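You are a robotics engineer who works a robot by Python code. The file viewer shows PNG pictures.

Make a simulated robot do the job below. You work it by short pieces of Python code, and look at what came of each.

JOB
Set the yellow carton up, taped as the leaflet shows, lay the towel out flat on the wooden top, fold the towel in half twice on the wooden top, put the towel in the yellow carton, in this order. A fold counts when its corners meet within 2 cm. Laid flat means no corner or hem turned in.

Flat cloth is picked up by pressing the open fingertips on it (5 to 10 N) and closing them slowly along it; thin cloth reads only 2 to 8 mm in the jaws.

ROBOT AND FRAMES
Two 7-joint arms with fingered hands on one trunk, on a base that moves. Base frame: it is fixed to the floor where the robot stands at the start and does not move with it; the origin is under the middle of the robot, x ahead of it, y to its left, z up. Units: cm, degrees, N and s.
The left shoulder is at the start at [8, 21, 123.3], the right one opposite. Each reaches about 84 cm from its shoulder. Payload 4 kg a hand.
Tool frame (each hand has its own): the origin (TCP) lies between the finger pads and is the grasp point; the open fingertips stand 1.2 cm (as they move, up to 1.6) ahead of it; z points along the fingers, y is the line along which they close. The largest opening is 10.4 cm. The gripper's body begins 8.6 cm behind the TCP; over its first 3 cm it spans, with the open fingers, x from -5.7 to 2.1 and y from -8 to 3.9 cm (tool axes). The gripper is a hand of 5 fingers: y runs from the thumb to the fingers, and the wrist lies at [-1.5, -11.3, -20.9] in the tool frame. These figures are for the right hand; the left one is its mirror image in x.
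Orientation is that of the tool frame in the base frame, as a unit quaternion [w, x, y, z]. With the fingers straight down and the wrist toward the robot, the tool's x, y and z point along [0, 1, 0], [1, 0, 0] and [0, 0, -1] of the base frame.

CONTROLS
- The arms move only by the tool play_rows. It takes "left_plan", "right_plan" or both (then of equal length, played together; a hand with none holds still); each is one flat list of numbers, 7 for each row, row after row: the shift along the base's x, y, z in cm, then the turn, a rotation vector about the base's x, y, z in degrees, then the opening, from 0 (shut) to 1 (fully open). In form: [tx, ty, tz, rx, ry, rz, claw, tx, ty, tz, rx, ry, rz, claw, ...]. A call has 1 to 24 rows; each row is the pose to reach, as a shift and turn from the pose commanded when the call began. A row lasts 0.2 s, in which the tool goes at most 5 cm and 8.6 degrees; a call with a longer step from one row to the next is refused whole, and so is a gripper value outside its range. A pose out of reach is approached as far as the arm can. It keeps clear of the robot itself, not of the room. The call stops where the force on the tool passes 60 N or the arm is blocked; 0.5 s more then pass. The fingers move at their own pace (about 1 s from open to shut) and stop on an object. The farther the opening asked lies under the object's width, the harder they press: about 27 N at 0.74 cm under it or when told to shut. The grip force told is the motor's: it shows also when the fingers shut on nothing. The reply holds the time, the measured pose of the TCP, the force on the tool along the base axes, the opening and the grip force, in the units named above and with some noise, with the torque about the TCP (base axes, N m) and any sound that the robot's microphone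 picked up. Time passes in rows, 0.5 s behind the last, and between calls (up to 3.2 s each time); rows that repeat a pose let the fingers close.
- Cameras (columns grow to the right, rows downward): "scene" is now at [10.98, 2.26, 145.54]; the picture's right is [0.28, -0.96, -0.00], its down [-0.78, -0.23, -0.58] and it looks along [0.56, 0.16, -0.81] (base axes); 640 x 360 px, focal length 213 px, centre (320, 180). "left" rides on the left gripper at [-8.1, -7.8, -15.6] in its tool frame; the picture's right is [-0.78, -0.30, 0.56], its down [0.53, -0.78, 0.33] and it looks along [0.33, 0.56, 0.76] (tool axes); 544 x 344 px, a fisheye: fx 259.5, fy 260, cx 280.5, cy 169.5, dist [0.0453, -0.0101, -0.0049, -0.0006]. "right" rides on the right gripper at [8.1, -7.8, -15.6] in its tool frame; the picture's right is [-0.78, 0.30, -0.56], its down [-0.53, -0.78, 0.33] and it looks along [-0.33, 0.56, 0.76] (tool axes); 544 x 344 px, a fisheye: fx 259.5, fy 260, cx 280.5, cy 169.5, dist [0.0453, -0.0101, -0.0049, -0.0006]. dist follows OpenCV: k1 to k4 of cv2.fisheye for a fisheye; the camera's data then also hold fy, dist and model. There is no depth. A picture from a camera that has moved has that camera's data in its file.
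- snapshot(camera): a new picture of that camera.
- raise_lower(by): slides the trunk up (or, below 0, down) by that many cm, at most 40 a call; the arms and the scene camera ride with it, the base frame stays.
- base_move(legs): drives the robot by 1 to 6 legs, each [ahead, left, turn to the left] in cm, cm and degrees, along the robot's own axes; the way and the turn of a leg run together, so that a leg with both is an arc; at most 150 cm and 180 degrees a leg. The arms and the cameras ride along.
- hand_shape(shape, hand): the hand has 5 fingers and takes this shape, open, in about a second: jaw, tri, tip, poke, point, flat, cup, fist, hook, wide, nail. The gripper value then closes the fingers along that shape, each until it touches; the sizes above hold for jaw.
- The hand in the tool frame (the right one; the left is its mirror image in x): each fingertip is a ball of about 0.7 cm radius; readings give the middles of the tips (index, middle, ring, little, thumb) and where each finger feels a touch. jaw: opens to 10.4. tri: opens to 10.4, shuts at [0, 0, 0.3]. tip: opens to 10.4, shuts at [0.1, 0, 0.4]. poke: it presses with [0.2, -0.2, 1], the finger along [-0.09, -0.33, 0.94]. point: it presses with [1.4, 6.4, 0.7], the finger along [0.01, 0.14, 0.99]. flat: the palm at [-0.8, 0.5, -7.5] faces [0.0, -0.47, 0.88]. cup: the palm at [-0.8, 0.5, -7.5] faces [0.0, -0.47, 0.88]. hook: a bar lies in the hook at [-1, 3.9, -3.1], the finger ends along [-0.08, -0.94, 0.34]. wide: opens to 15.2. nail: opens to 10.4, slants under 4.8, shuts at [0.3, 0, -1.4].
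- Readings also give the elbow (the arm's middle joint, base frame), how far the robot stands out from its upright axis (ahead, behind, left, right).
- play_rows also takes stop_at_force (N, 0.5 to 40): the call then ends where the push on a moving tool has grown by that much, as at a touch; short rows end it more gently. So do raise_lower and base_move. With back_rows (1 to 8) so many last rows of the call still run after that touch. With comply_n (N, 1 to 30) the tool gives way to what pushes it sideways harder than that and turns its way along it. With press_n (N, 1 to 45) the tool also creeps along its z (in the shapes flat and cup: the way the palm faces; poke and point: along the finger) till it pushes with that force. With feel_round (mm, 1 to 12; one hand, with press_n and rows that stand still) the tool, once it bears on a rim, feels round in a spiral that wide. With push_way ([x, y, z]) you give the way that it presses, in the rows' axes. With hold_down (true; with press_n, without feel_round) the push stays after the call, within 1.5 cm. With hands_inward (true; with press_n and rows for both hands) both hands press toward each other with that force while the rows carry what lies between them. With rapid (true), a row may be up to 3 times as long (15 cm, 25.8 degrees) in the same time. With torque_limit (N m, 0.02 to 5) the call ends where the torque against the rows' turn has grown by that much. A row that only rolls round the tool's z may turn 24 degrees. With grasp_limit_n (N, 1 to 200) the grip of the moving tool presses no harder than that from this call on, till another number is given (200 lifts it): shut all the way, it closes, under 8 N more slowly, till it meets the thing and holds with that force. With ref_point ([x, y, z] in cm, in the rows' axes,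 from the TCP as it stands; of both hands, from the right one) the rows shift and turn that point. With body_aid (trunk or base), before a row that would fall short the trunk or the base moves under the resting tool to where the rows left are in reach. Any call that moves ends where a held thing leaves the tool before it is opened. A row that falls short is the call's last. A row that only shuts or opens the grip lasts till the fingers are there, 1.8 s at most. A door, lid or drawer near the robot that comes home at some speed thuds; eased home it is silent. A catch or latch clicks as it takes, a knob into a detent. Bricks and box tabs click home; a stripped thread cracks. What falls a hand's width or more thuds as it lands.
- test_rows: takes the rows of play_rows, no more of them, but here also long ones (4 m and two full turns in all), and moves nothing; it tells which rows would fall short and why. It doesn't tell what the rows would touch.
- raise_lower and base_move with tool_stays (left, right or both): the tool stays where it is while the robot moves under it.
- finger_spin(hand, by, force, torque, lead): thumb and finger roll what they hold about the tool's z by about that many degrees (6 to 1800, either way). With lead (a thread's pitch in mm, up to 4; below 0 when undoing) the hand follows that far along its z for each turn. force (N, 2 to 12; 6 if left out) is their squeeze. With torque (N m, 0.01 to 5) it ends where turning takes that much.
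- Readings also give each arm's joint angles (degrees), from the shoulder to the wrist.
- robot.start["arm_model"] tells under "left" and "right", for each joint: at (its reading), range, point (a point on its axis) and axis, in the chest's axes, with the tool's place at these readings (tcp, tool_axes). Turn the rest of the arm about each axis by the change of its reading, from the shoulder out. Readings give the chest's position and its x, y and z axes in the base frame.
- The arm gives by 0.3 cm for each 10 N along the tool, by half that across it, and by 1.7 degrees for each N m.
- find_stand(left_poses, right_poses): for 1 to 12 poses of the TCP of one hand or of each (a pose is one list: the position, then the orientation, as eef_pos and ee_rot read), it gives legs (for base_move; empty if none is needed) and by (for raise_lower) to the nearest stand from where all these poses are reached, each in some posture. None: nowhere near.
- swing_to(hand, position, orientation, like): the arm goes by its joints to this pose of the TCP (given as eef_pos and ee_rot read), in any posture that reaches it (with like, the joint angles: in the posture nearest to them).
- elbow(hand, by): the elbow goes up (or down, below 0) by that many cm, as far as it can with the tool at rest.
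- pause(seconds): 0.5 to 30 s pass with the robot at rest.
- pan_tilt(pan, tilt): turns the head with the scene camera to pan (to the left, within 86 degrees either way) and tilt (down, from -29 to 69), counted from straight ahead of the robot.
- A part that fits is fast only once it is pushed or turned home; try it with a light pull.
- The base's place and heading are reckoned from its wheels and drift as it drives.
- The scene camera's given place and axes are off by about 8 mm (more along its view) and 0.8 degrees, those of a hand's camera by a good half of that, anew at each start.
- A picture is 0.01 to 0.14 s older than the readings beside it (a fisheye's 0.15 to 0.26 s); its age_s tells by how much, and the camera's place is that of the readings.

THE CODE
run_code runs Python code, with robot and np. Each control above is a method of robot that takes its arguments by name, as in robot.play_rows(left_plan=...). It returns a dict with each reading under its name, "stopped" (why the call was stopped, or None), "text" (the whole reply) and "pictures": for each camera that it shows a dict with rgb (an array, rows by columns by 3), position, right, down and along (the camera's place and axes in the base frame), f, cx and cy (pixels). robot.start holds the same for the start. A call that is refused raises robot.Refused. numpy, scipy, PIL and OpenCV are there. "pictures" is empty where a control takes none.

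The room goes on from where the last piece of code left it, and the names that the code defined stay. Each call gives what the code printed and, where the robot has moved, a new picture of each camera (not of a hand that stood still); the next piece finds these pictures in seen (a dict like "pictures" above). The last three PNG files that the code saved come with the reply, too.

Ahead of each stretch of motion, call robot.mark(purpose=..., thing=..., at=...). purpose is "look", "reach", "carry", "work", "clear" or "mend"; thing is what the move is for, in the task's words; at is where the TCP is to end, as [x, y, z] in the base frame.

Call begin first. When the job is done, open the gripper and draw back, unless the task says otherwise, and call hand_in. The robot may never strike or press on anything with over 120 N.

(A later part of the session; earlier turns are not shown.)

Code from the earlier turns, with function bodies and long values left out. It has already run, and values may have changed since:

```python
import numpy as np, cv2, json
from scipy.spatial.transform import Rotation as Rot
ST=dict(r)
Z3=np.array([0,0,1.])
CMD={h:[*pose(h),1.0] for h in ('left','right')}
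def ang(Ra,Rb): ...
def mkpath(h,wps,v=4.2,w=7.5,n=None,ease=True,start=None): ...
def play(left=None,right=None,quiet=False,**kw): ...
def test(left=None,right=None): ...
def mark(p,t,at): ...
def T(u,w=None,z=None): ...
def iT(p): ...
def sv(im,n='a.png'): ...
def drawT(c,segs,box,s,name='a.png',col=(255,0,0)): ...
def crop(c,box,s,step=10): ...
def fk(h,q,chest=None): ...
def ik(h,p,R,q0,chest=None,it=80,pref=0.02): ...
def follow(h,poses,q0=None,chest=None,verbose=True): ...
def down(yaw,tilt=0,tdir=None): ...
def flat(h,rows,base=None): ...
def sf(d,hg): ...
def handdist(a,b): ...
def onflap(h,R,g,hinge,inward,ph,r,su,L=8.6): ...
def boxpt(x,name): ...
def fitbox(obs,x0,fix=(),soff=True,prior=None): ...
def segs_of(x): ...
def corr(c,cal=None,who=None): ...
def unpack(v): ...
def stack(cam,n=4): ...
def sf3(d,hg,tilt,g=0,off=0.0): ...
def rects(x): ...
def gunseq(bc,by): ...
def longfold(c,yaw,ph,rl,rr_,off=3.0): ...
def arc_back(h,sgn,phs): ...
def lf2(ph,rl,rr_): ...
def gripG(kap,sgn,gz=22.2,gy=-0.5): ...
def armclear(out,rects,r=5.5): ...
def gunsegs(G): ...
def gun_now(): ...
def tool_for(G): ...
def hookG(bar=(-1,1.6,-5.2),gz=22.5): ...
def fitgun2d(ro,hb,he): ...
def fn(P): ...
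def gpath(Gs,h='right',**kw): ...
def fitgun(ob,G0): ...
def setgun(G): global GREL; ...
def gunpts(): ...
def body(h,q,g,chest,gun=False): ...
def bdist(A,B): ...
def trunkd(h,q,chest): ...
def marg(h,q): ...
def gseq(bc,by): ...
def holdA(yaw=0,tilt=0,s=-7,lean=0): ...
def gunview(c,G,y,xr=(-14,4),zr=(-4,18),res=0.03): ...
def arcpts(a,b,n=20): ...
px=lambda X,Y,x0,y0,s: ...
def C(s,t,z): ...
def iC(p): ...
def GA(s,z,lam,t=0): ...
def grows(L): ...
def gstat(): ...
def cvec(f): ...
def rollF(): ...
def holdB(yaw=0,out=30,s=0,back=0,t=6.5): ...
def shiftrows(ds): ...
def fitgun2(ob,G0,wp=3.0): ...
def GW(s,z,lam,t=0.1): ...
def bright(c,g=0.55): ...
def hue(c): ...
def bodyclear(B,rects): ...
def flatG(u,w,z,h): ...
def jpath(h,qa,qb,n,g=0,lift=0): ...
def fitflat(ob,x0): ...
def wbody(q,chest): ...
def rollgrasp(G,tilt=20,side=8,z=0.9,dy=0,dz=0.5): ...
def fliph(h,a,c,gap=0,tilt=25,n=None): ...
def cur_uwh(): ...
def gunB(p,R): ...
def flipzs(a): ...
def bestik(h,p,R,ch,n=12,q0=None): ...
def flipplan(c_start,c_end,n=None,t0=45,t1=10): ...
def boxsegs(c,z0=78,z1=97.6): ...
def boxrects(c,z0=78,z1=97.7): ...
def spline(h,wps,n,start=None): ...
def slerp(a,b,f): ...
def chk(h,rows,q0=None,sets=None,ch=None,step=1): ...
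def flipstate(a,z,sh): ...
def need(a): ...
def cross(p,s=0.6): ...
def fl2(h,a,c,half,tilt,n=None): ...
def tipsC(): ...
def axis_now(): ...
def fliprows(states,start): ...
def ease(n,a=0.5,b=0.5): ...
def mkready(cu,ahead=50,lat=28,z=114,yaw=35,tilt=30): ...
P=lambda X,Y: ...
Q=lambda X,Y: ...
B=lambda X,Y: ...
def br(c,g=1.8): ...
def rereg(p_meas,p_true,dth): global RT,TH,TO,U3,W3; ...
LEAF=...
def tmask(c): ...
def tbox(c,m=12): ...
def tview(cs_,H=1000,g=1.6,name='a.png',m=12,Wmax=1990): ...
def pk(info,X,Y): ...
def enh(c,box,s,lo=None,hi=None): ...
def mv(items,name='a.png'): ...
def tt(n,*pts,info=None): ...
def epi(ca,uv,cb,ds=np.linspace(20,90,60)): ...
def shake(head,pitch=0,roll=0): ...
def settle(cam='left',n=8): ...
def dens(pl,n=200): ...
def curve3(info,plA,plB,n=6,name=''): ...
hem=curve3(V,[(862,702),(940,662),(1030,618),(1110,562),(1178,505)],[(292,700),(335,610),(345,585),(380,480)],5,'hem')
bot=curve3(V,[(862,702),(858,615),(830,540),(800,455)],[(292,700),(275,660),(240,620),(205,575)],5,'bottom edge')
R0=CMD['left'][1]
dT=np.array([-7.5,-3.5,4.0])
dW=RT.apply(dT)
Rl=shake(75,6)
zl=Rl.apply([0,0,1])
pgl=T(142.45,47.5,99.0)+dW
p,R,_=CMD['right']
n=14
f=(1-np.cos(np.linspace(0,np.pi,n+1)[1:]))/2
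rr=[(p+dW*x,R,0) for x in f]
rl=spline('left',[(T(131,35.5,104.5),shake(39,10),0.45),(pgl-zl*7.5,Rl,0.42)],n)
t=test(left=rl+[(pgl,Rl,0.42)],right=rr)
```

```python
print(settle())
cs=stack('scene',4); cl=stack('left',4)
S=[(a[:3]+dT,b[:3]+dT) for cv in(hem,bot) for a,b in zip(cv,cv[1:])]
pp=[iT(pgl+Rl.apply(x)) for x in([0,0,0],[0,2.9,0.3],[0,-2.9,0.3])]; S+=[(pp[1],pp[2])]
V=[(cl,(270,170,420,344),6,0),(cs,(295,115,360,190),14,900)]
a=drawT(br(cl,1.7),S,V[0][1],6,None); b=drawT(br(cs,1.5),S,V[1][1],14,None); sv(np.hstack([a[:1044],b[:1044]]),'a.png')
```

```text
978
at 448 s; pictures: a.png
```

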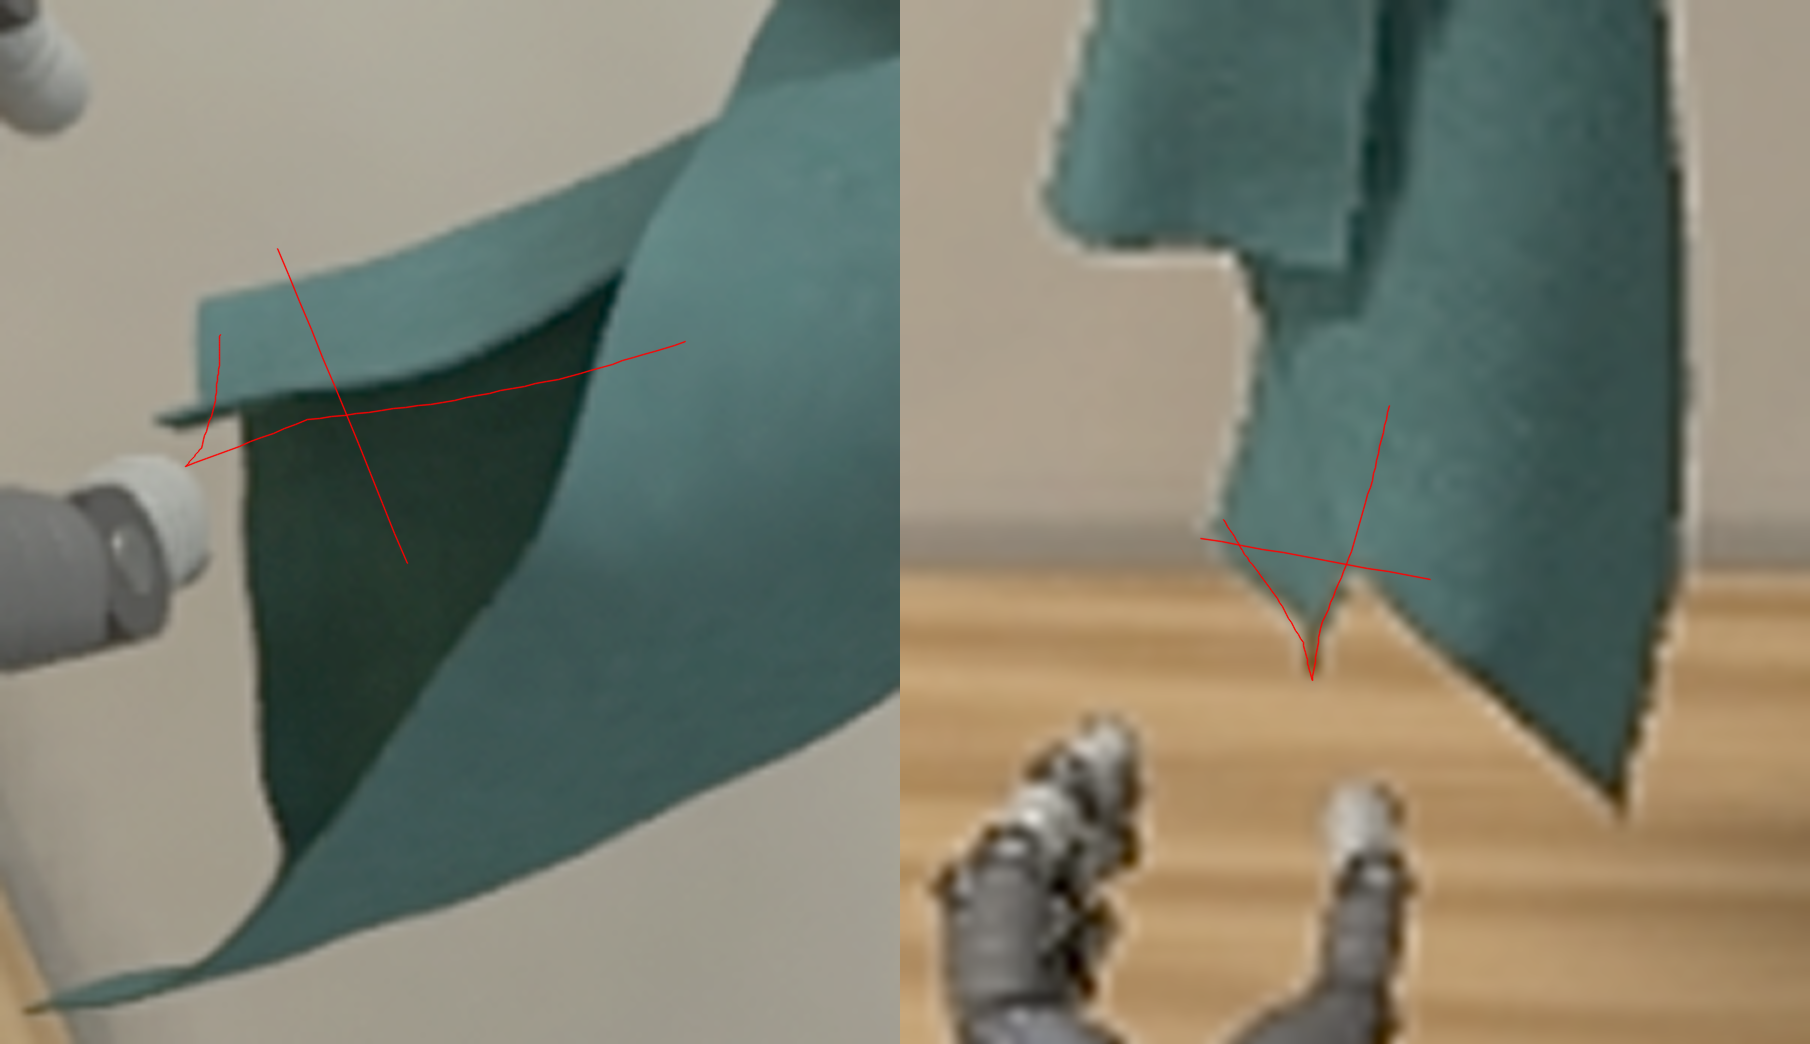

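```python
pgl=pgl+RT.apply([-0.35,0.1,-0.25])
mark('reach','towel',pgl)
r=play(left=mkpath('left',[(pgl,Rl,0.42)],v=2.0))
cs=stack('scene',2); cl=stack('left',2)
a=crop(br(cl,1.7),(230,140,400,314),6); b=crop(br(cs,1.5),(295,115,360,190),14); sv(np.hstack([a[:1044],b[:1044]]),'a.png')
```

```text
> left joints allow a turn about the tool's z of: [360.0, -80.0]
  > stops so far: 2, the hardest at 90 N
left p [188.28  18.62 102.82] err [ 0.15 -0.07  0.07] rerr 0.3 F [0.6, 0.3, -0.2] w 4.41 gf 0.0 q [-15.8, 37.6, -52.1, 48.5, 111.3, 76.6, 19.6]
at 450 s; pictures: scene, left, a.png
```

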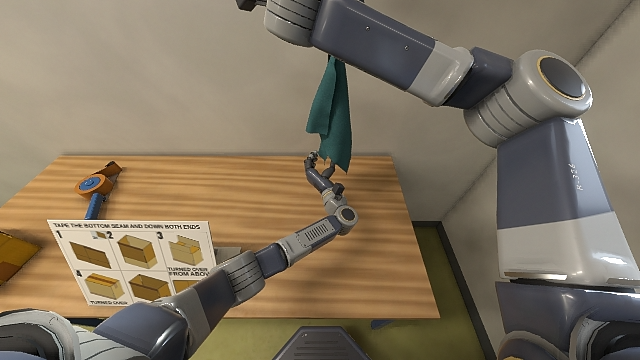

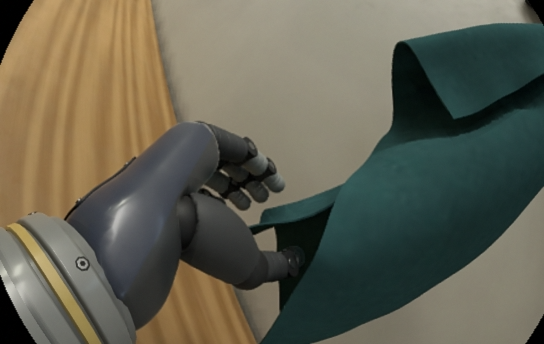

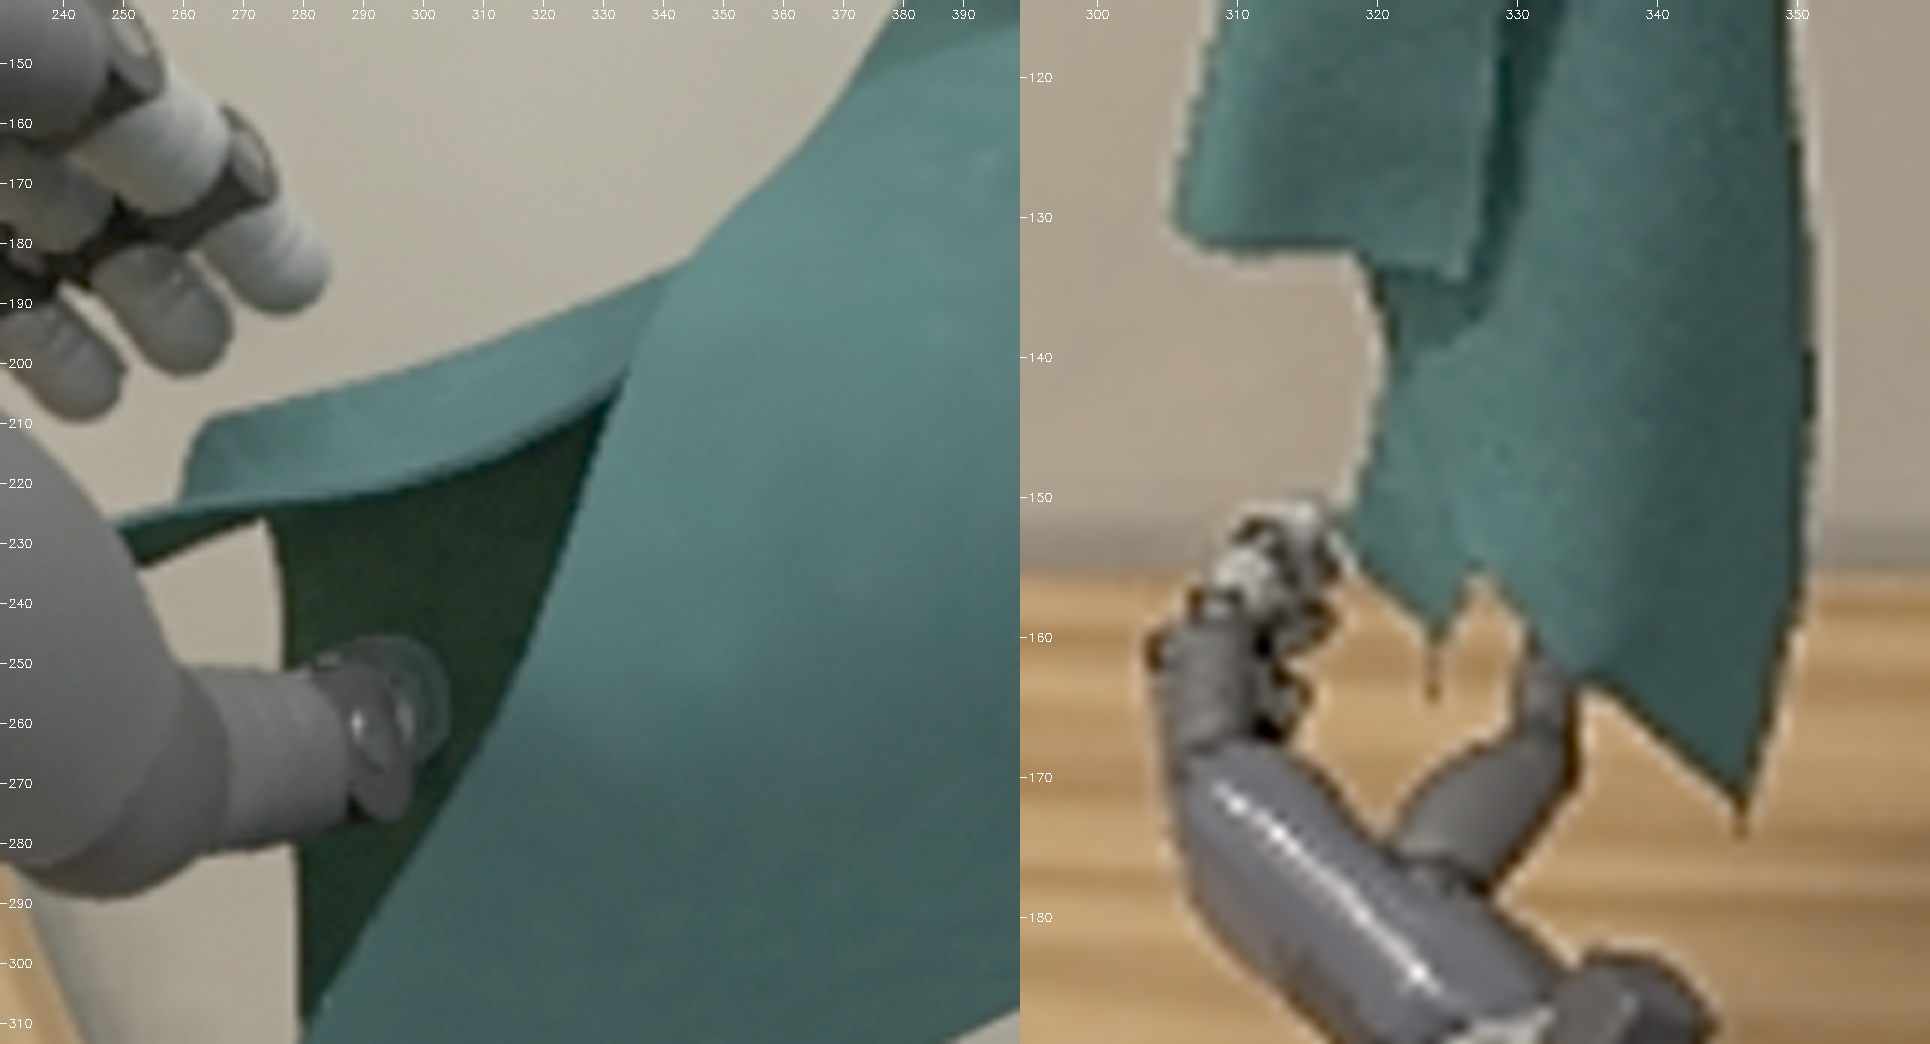

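```python
p,R,_=CMD['left']
r=play(left=[(p,R,g_) for g_ in (0.25,0.12,0.06,0,0)],grasp_limit_n=8)
print(r['left_fingertips'],r.get('left_touch'))
cs=stack('scene',2); cl=stack('left',1)
a=crop(br(cl,1.7),(230,140,400,314),6); b=crop(br(cs,1.5),(295,115,360,190),14); sv(np.hstack([a[:1044],b[:1044]]),'a.png')
```

```text
> left_mean force: [0.13, -0.06, -0.11]
  > right_mean force: [0.07, -0.15, -0.24]
  > left joints allow a turn about the tool's z of: [360.0, -80.0]
  > stops so far: 2, the hardest at 90 N
left p [188.27  18.6  102.81] err [ 0.14 -0.09  0.06] rerr 0.3 F [-0.3, 0.4, 0.1] w 0.0 gf 4.0 q [-15.8, 37.5, -52.1, 48.6, 111.3, 76.6, 19.6]
[[-0.75, 0.55, 0.46], [1.1, 0.11, 0.44], [2.65, 0.0, 0.1], [4.28, 0.19, -1.22], [-0.06, -0.89, 0.54]] None
at 453 s; pictures: scene, left, a.png
```

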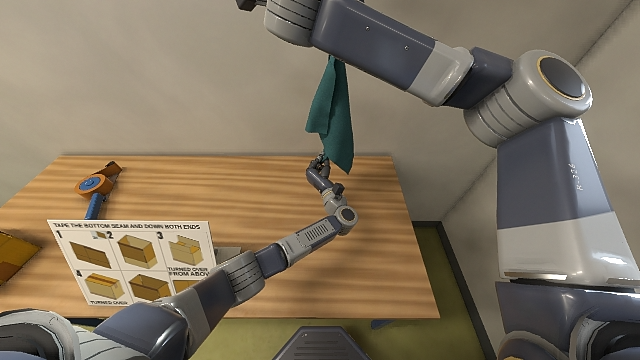

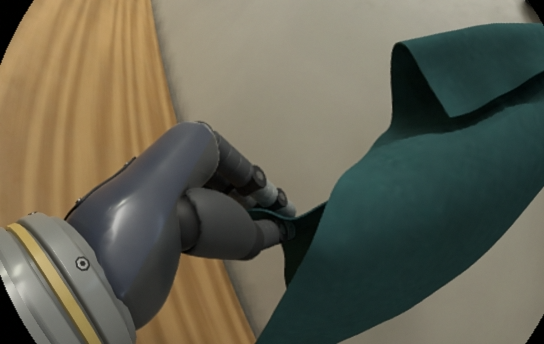

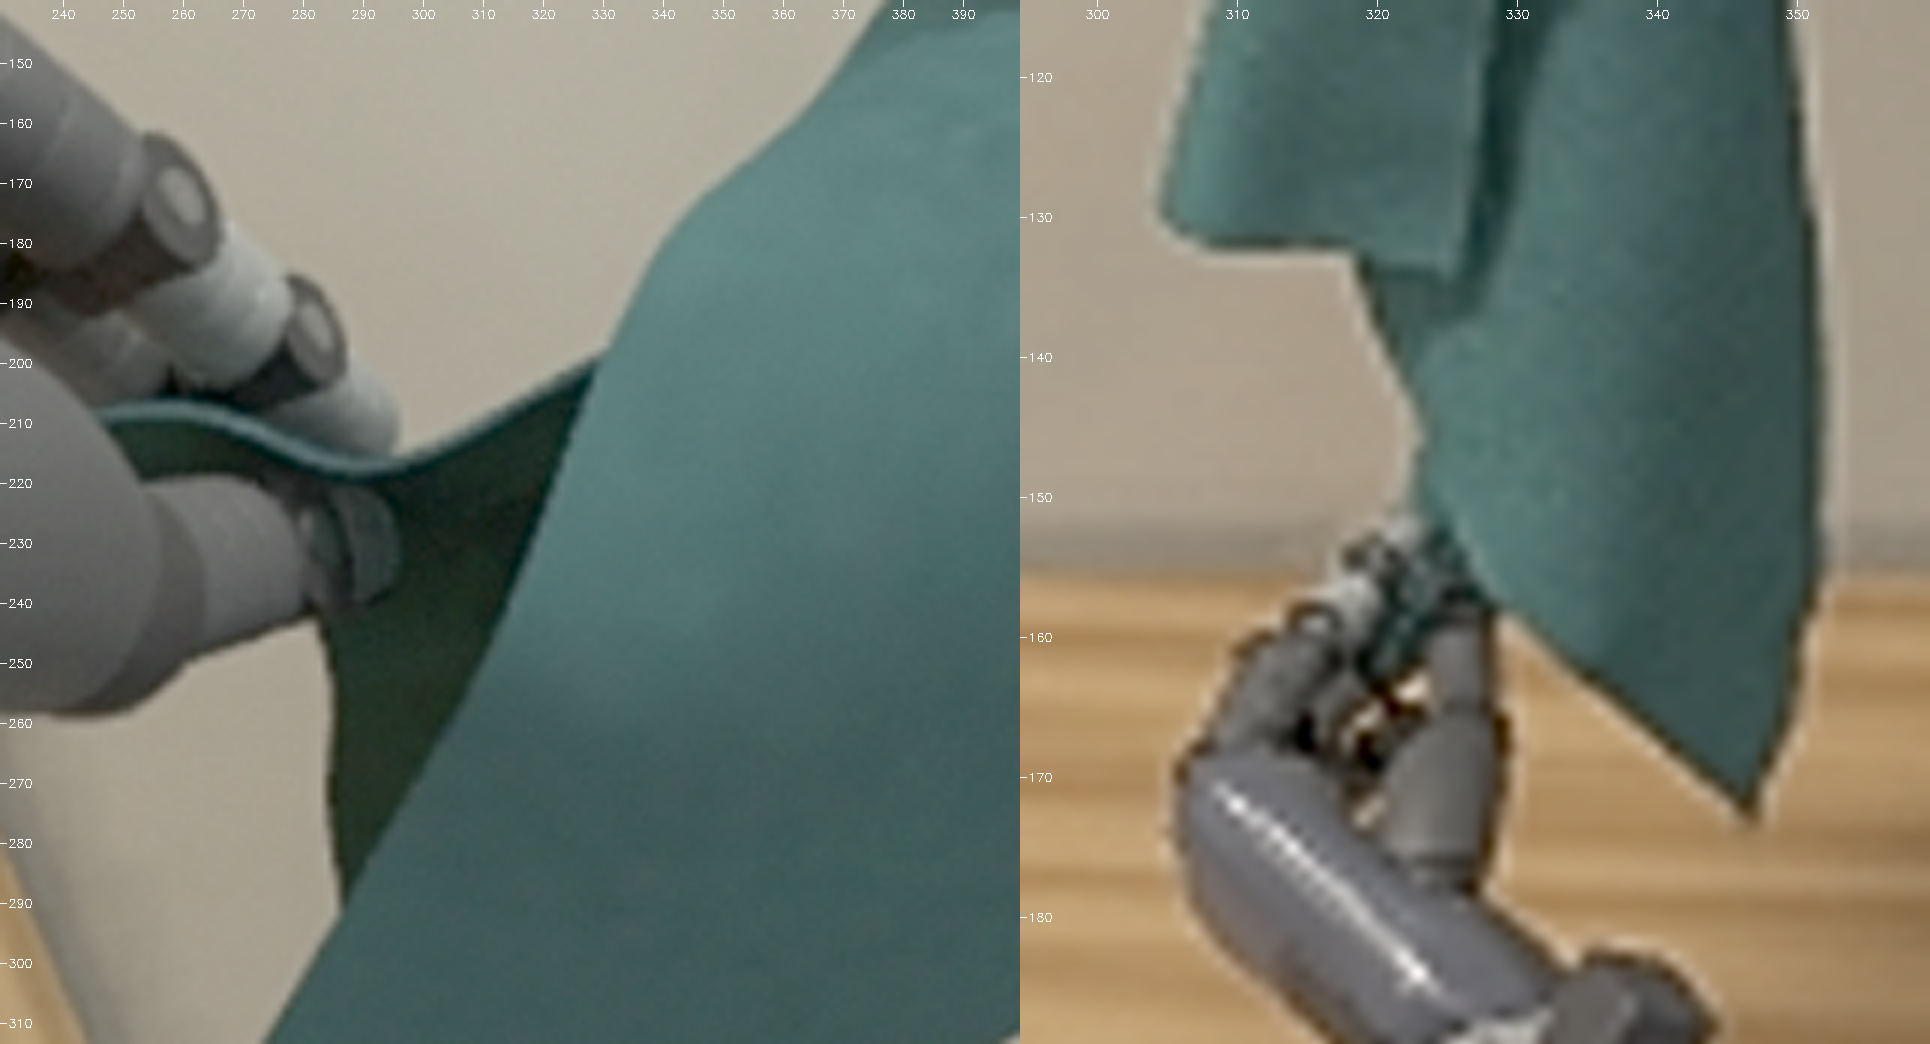

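```python
pL0,RL0,_=CMD['left']; pR0,RR0,_=CMD['right']; a0,b0_=iT(pL0),iT(pR0); L0=np.linalg.norm(a0-b0_); print(a0,b0_,L0)
mid0=(a0+b0_)/2; mid1=np.array([141.,44,112]); d0=(b0_-a0)/L0
RL1=down(80,12,260); RR1=down(128,12,290)
def spread(Rmid,n=23,fm=0.45):
    from scipy.spatial.transform import RotationSpline
    F=ease(n,0.5,0.4); rs=RotationSpline([0,fm,1],Rot.concatenate([RL0,Rmid,RL1])); rl=[];rr=[]
    for f in F:
        d=d0*np.cos(f*np.pi/2)+np.array([1,0,0.])*np.sin(f*np.pi/2); d/=np.linalg.norm(d); L=L0-2.5*np.sin(np.pi*min(f*1.3,0.5+0.35*f))**1
        m=mid0+(mid1-mid0)*f+Z3*2*np.sin(np.pi*f)
        rl.append((T(m-d*L/2),rs(f),0)); rr.append((T(m+d*L/2),slerp(RR0,RR1,f),0))
    return rl,rr
for nm,Rm in (('slerp',slerp(RL0,RL1,0.45)),('a',shake(25,-15,0)),('b',shake(30,-25,0)),('c',shake(20,-5,0))):
    rl,rr=spread(Rm); al=[CMD['left']]+rl
    o=follow('left',[x[:2] for x in rl],verbose=False)
    print(nm,'step',round(max(ang(a[1],b[1]) for a,b in zip(al,al[1:])),1),[x[0][4:].round(0).tolist() for x in o[::3]],'leaf',min(bodyclear(body('left',x[0],0,None),LEAF) for x in o),'Lend',np.linalg.norm(rl[-1][0]-rr[-1][0]).round(1))
    print('   ',robot.test_rows(left_plan=flat('left',rl),right_plan=flat('right',rr))['text'].split('\n')[0][:200])
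```

```text
[134.6   44.1  102.75] [136.5  43.5 138. ] 35.306267149048765
slerp step 5.2 [[109.0, 74.0, 16.0], [106.0, 57.0, -7.0], [117.0, 42.0, -36.0], [143.0, 37.0, -73.0], [164.0, 45.0, -84.0], [164.0, 54.0, -172.0], [164.0, 69.0, -172.0], [164.0, 80.0, -172.0]] leaf 4.7 Lend 34.2
    every row is in reach
a step 7.3 [[109.0, 72.0, 17.0], [107.0, 42.0, 3.0], [140.0, 18.0, -29.0], [155.0, 14.0, -12.0], [148.0, 8.0, 11.0], [133.0, 9.0, 40.0], [164.0, 5.0, 9.0], [164.0, -3.0, -7.0]] leaf 0.0 Lend 34.2
    every row is in reach
b step 6.5 [[109.0, 72.0, 17.0], [113.0, 45.0, -7.0], [152.0, 30.0, -46.0], [164.0, 33.0, 13.0], [158.0, 21.0, 31.0], [156.0, 12.0, 31.0], [164.0, 4.0, 8.0], [164.0, -3.0, -7.0]] leaf 2.7 Lend 34.2
    every row is in reach
c step 8.2 [[108.0, 72.0, 18.0], [100.0, 40.0, 14.0], [95.0, 7.0, 17.0], [94.0, -19.0, 17.0], [84.0, -32.0, 24.0], [67.0, -41.0, 34.0], [51.0, -53.0, 40.0], [43.0, -65.0, 40.0]] leaf -2.4 Lend 34.2
    every row is in reach
at 454 s; pictures: scene
```

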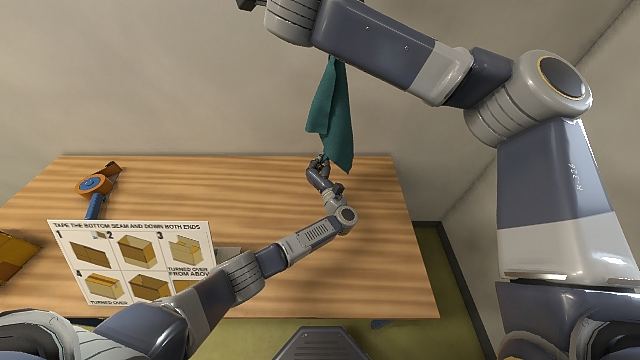

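```python
from scipy.interpolate import CubicSpline
from scipy.spatial.transform import RotationSpline
def spread2(pm,Rmid,aend,n=24,fm=0.42):
    F=ease(n,0.55,0.45); rs=RotationSpline([0,fm,1],Rot.concatenate([RL0,Rmid,RL1])); cp=CubicSpline([0,fm,1],[a0,pm,aend],bc_type='natural'); rl=[];rr=[]
    for f in F:
        th=np.pi/2*f**1.0; d=d0*np.cos(th)+np.array([1,0,0.])*np.sin(th); d/=np.linalg.norm(d); L=L0-3.5*np.sin(np.pi*min(f*1.5,0.55+0.35*f))
        rl.append((T(cp(f)),rs(f),0)); rr.append((T(cp(f)+d*L),slerp(RR0,RR1,f),0))
    return rl,rr
for pm,Rm in (((138,44,111),shake(22,-6)),((138,46,114),shake(22,-8)),((140,46,110),shake(18,-8)),((137,47,116),shake(20,-5))):
    rl,rr=spread2(pm,Rm,(124,45,117)); al=[CMD['left']]+rl
    o=follow('left',[x[:2] for x in rl],verbose=False); o2=follow('right',[x[:2] for x in rr],verbose=False)
    print(pm,'step',round(max(ang(a[1],b[1]) for a,b in zip(al,al[1:])),1),[x[0][4:].round(0).tolist() for x in o[::3]],'leaf',min(bodyclear(body('left',x[0],0,None),LEAF) for x in o),'Lend',np.linalg.norm(rl[-1][0]-rr[-1][0]).round(1))
    print('    right ep',max(x[1] for x in o2).round(1),'marg',min(marg('right',x[0]) for x in o2).round(0),'zmax',max(x[0][2] for x in rr).round(0),o2[-1][0].round(0),iT(o2[-1][3][3]).round(0),'arms',min(bdist(body('left',x[0],0,None),body('right',y[0],0,None)) for x,y in zip(o,o2)).round(1))
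    print('   ',robot.test_rows(left_plan=flat('left',rl),right_plan=flat('right',rr))['text'].split('\n')[0][:200])
```

```text
(138, 44, 111) step 7.4 [[109.0, 72.0, 18.0], [108.0, 48.0, 7.0], [125.0, 23.0, -12.0], [151.0, 17.0, -11.0], [140.0, 19.0, 37.0], [138.0, 11.0, 46.0], [75.0, -19.0, 83.0], [74.0, -40.0, 60.0]] leaf 2.8 Lend 34.2
    right ep 0.0 marg 17.0 zmax 138.0 [ 42.  76. -53.  67.  77. -70. -25.] [176.   8. 121.] arms 22.1
    every row is in reach
(138, 46, 114) step 7.2 [[109.0, 72.0, 17.0], [111.0, 47.0, 2.0], [138.0, 25.0, -22.0], [148.0, 26.0, 24.0], [141.0, 16.0, 46.0], [126.0, 6.0, 61.0], [81.0, -25.0, 72.0], [73.0, -44.0, 58.0]] leaf 4.6 Lend 34.2
    right ep 0.0 marg 16.0 zmax 139.0 [ 41.  75. -51.  67.  74. -72. -25.] [175.   8. 121.] arms 22.1
    every row is in reach
(140, 46, 110) step 7.1 [[109.0, 72.0, 18.0], [108.0, 46.0, 8.0], [126.0, 20.0, -9.0], [151.0, 11.0, -8.0], [148.0, 6.0, 16.0], [112.0, 3.0, 67.0], [80.0, -25.0, 70.0], [72.0, -43.0, 57.0]] leaf 3.3 Lend 34.2
    right ep 0.0 marg 17.0 zmax 138.0 [ 42.  76. -53.  67.  76. -70. -25.] [176.   8. 121.] arms 22.1
    every row is in reach
(137, 47, 116) step 7.5 [[109.0, 72.0, 17.0], [111.0, 45.0, 3.0], [139.0, 22.0, -19.0], [148.0, 16.0, 12.0], [143.0, 5.0, 29.0], [100.0, -9.0, 67.0], [85.0, -27.0, 63.0], [73.0, -44.0, 55.0]] leaf 3.7 Lend 34.2
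    right ep 0.0 marg 16.0 zmax 141.0 [ 40.  74. -49.  67.  73. -73. -26.] [175.   8. 120.] arms 22.1
    every row is in reach
at 454 s; pictures: scene
```

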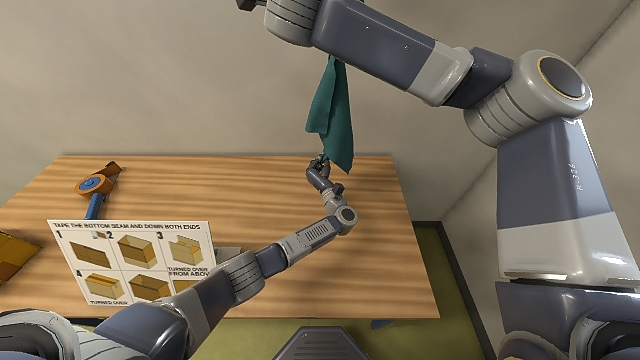

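```python
rl,rr=spread2((138,46,114),shake(20,-6),(124,45,117),n=26)
mark('work','towel',rl[-1][0])
r=play(left=rl[:13],right=rr[:13],grasp_limit_n=10)
q=np.array(ST['left_joint angles']); cl_=bodyclear(body('left',q,0,None),LEAF); print(iT(r['left_elbow']),cl_)
o=follow('left',[x[:2] for x in rl[13:]],verbose=False); print([x[0][4:].round(0).tolist() for x in o[::2]],min(bodyclear(body('left',x[0],0,None),LEAF) for x in o))
t=test(left=rl[13:],right=rr[13:])
if r['stopped'] is None and 'every row is in reach' in t['text'] and cl_>3:
    r=play(left=rl[13:],right=rr[13:]); print(iT(r['left_elbow']),iT(r['right_elbow']))
```

```text
> left joints allow a turn about the tool's z of: [90.0, 0.0]
  > right joints allow a turn about the tool's z of: [20.0, -60.0]
  > stops so far: 2, the hardest at 90 N
left p [191.03  19.99 115.15] err [-0.09 -0.13 -0.09] rerr 0.4 F [-0.4, 0.4, 0.3] w 0.0 gf 10.1 q [29.6, 78.7, -98.7, 76.6, 165.1, 10.3, -2.1]
right p [214.45  14.87 137.56] err [ 0.12 -0.1  -0.07] rerr 0.5 F [0.2, 0.2, -1.3] w 0.0 gf 10.4 q [46.3, 98.9, -52.1, 72.8, 65.7, -69.1, 15.3]
[ 96.63  10.94 123.74] 11.0
[[130.0, 12.0, 49.0], [121.0, 6.0, 59.0], [85.0, -11.0, 80.0], [82.0, -24.0, 70.0], [77.0, -36.0, 63.0], [71.0, -46.0, 55.0], [66.0, -53.0, 49.0]] 15.8
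left hand would fall short: row 5, 6, 7, 8, 9, 10, 11, 12, 13 (row 5: the arm would meet the robot's body; short by 0.3 cm and 2.0 degrees; another posture of the arm reaches the last pose; with body_aid the robot looks for a place from which the rows are in reach)
left fingertips at the last pose, as now bent (base frame): [[178.8, 21.9, 116.6], [176.9, 22.2, 116.6], [175.5, 22.6, 117.0], [174.0, 23.2, 118.2], [177.7, 21.0, 116.4]]
right fingertips at the last pose, as now bent (base frame): [[210.4, 15.4, 116.6], [212.1, 16.4, 116.7], [213.9, 16.1, 117.1], [215.3, 16.6, 118.5], [211.6, 15.0, 117.1]]
at 458 s; pictures: scene, right, left
```

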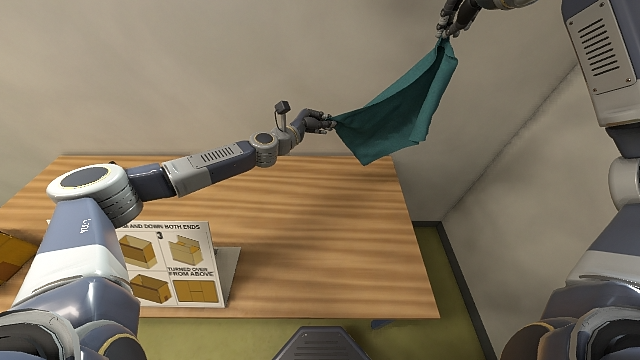

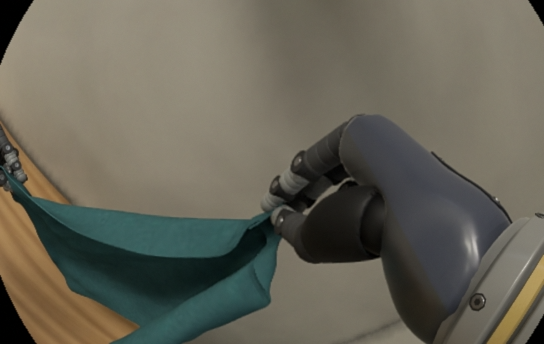

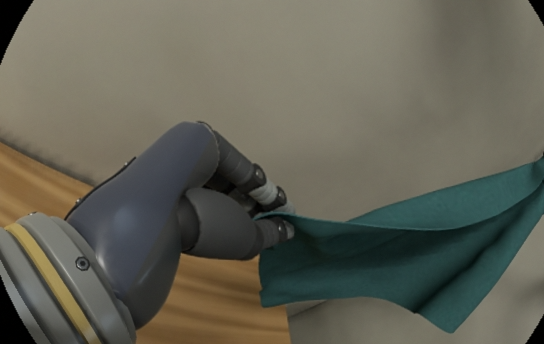

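```python
qa=np.array(ST['left_joint angles']); qa[4]=163.5
qb,ep,er,pt=ik('left',T(124,45,115),RL1,[40,70,-70,80,70,-55,40]); print(qb.round(0),ep,iT(pt[3]))
pLc,RLc,_=CMD['left']; pRc,RRc,_=CMD['right']; dc=iT(pRc)-iT(pLc); Lc=np.linalg.norm(dc); th0=np.arctan2(dc[0],dc[2])
def rest(n=15,k6=2.2,k5=1.3,aend=(124,45,115),Lend=34.6):
    F=ease(n,0.6,0.45); rl=[];rr=[]; e0=pLc-fk('left',qa)[0]; R_e=RLc*fk('left',qa)[1].inv()
    for f in F:
        q=qa+(qb-qa)*f; q[5]=qa[5]+(qb[5]-qa[5])*(1-(1-f)**k6); q[4]=qa[4]+(qb[4]-qa[4])*f**k5; q[6]=qa[6]+(qb[6]-qa[6])*f**k5
        p,R,_,_=fk('left',q); p=p+e0*(1-f); R=slerp(R_e,Rot.identity(),f)*R
        p=0.5*p+0.5*(pLc+(T(*aend)-pLc)*f)
        th=th0+(np.pi/2-th0)*f; L=Lc+(Lend-Lc)*f
        rl.append((p,R,0)); rr.append((p+RT.apply([np.sin(th)*L,dc[1]*(1-f),np.cos(th)*L]),slerp(RRc,RR1,f),0))
    return rl,rr
for k6,k5 in((1.5,1.2),(2.2,1.3)):
    rl,rr=rest(k6=k6,k5=k5); al=[CMD['left']]+rl
    o=follow('left',[x[:2] for x in rl],verbose=False)
    print(k6,'step',round(max(ang(a[1],b[1]) for a,b in zip(al,al[1:])),1),[x[0][4:].round(0).tolist() for x in o[::2]],[iT(x[0]).round(0).tolist() for x in rl[::3]],min(bodyclear(body('left',x[0],0,None),LEAF) for x in o))
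    print('   ',robot.test_rows(left_plan=flat('left',rl),right_plan=flat('right',rr))['text'].split('\n')[0][:200])
```

```text
[ 29.  86. -78.  79.  52. -63.  43.] 0.005242529562880673 [ 96.72  11.8  127.02]
1.5 step 8.8 [[153.0, 2.0, 7.0], [133.0, -22.0, 8.0], [124.0, -40.0, 5.0], [116.0, -51.0, 5.0], [106.0, -56.0, 9.0], [93.0, -57.0, 18.0], [75.0, -56.0, 34.0], [59.0, -57.0, 47.0]] [[138.0, 45.0, 116.0], [138.0, 42.0, 116.0], [136.0, 40.0, 114.0], [132.0, 41.0, 113.0], [126.0, 43.0, 113.0]] 8.8
    every row is in reach
2.2 step 10.5 [[152.0, -1.0, 7.0], [136.0, -32.0, 6.0], [127.0, -53.0, 3.0], [118.0, -64.0, 3.0], [107.0, -66.0, 7.0], [93.0, -64.0, 17.0], [75.0, -59.0, 33.0], [58.0, -58.0, 47.0]] [[138.0, 45.0, 116.0], [138.0, 40.0, 116.0], [136.0, 38.0, 114.0], [131.0, 39.0, 112.0], [126.0, 43.0, 113.0]] 8.8
    every row is in reach
at 460 s; pictures: scene
```

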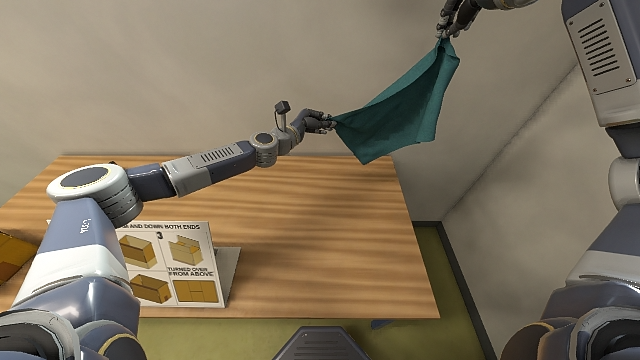

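```python
rl,rr=rest(n=17,k6=1.4,k5=1.15); al=[CMD['left']]+rl
print(round(max(ang(a[1],b[1]) for a,b in zip(al,al[1:])),1),[iT(x[0]).round(0).tolist() for x in rr[::3]])
t=test(left=rl,right=rr)
if 'every row is in reach' in t['text']:
    mark('work','towel',rl[-1][0])
    r=play(left=rl,right=rr); print(iT(r['left_elbow']),iT(r['right_elbow']))
```

```text
7.4 [[162.0, 45.0, 137.0], [166.0, 42.0, 134.0], [167.0, 40.0, 129.0], [166.0, 40.0, 124.0], [163.0, 42.0, 118.0], [159.0, 45.0, 115.0]]
every row is in reach
left fingertips at the last pose, as now bent (base frame): [[178.8, 21.9, 114.6], [176.9, 22.2, 114.6], [175.5, 22.6, 115.0], [174.0, 23.2, 116.2], [177.7, 21.0, 114.4]]
right fingertips at the last pose, as now bent (base frame): [[210.8, 15.3, 114.6], [212.4, 16.3, 114.7], [214.2, 16.0, 115.1], [215.6, 16.5, 116.5], [211.9, 15.0, 115.1]]
  > left joints allow a turn about the tool's z of: [100.0, -110.0]
  > right joints allow a turn about the tool's z of: [160.0, -60.0]
  > stops so far: 2, the hardest at 90 N
left p [177.9   21.75 115.08] err [-0.03  0.05  0.08] rerr 0.2 F [2.0, 0.3, -0.4] w 0.0 gf 10.2 q [29.6, 104.4, -99.6, 79.1, 68.2, -47.7, 53.9]
right p [211.77  14.63 115.06] err [-0.05 -0.12  0.06] rerr 0.3 F [-2.0, -0.3, -0.6] w 0.0 gf 10.1 q [45.4, 76.2, -59.0, 68.6, 79.9, -66.0, -24.8]
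[ 96.92  10.64 137.37] [176.84   6.32 121.19]
at 465 s; pictures: scene, right, left
```

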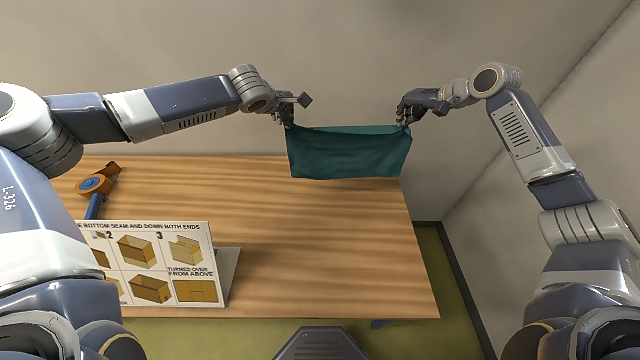

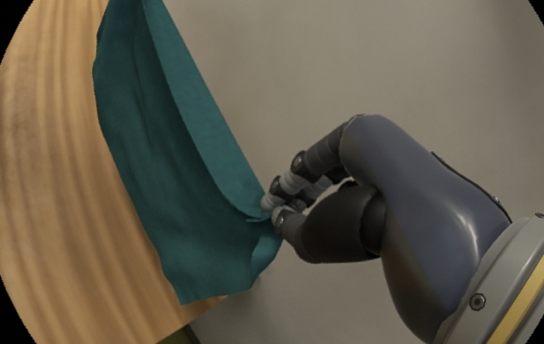

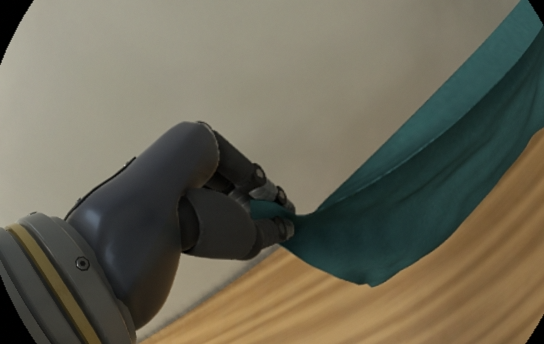

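```python
print(settle('right'))
cs=stack('scene',4); cl=stack('left',3); cr=stack('right',3)
V=mv([(cs,(275,105,425,190),12)],'a.png')
a=crop(br(cl,1.9),(230,0,544,300),3); b=crop(br(cr,1.7),(80,20,340,320),3); sv(np.hstack([a,b]),'b.png')
a=crop(br(cl,2.0),(230,160,370,290),7); b=crop(br(cr,1.9),(190,170,320,300),7); sv(np.hstack([a,b]),'c.png')
```

```text
48
at 467 s; pictures: a.png, b.png, c.png
```

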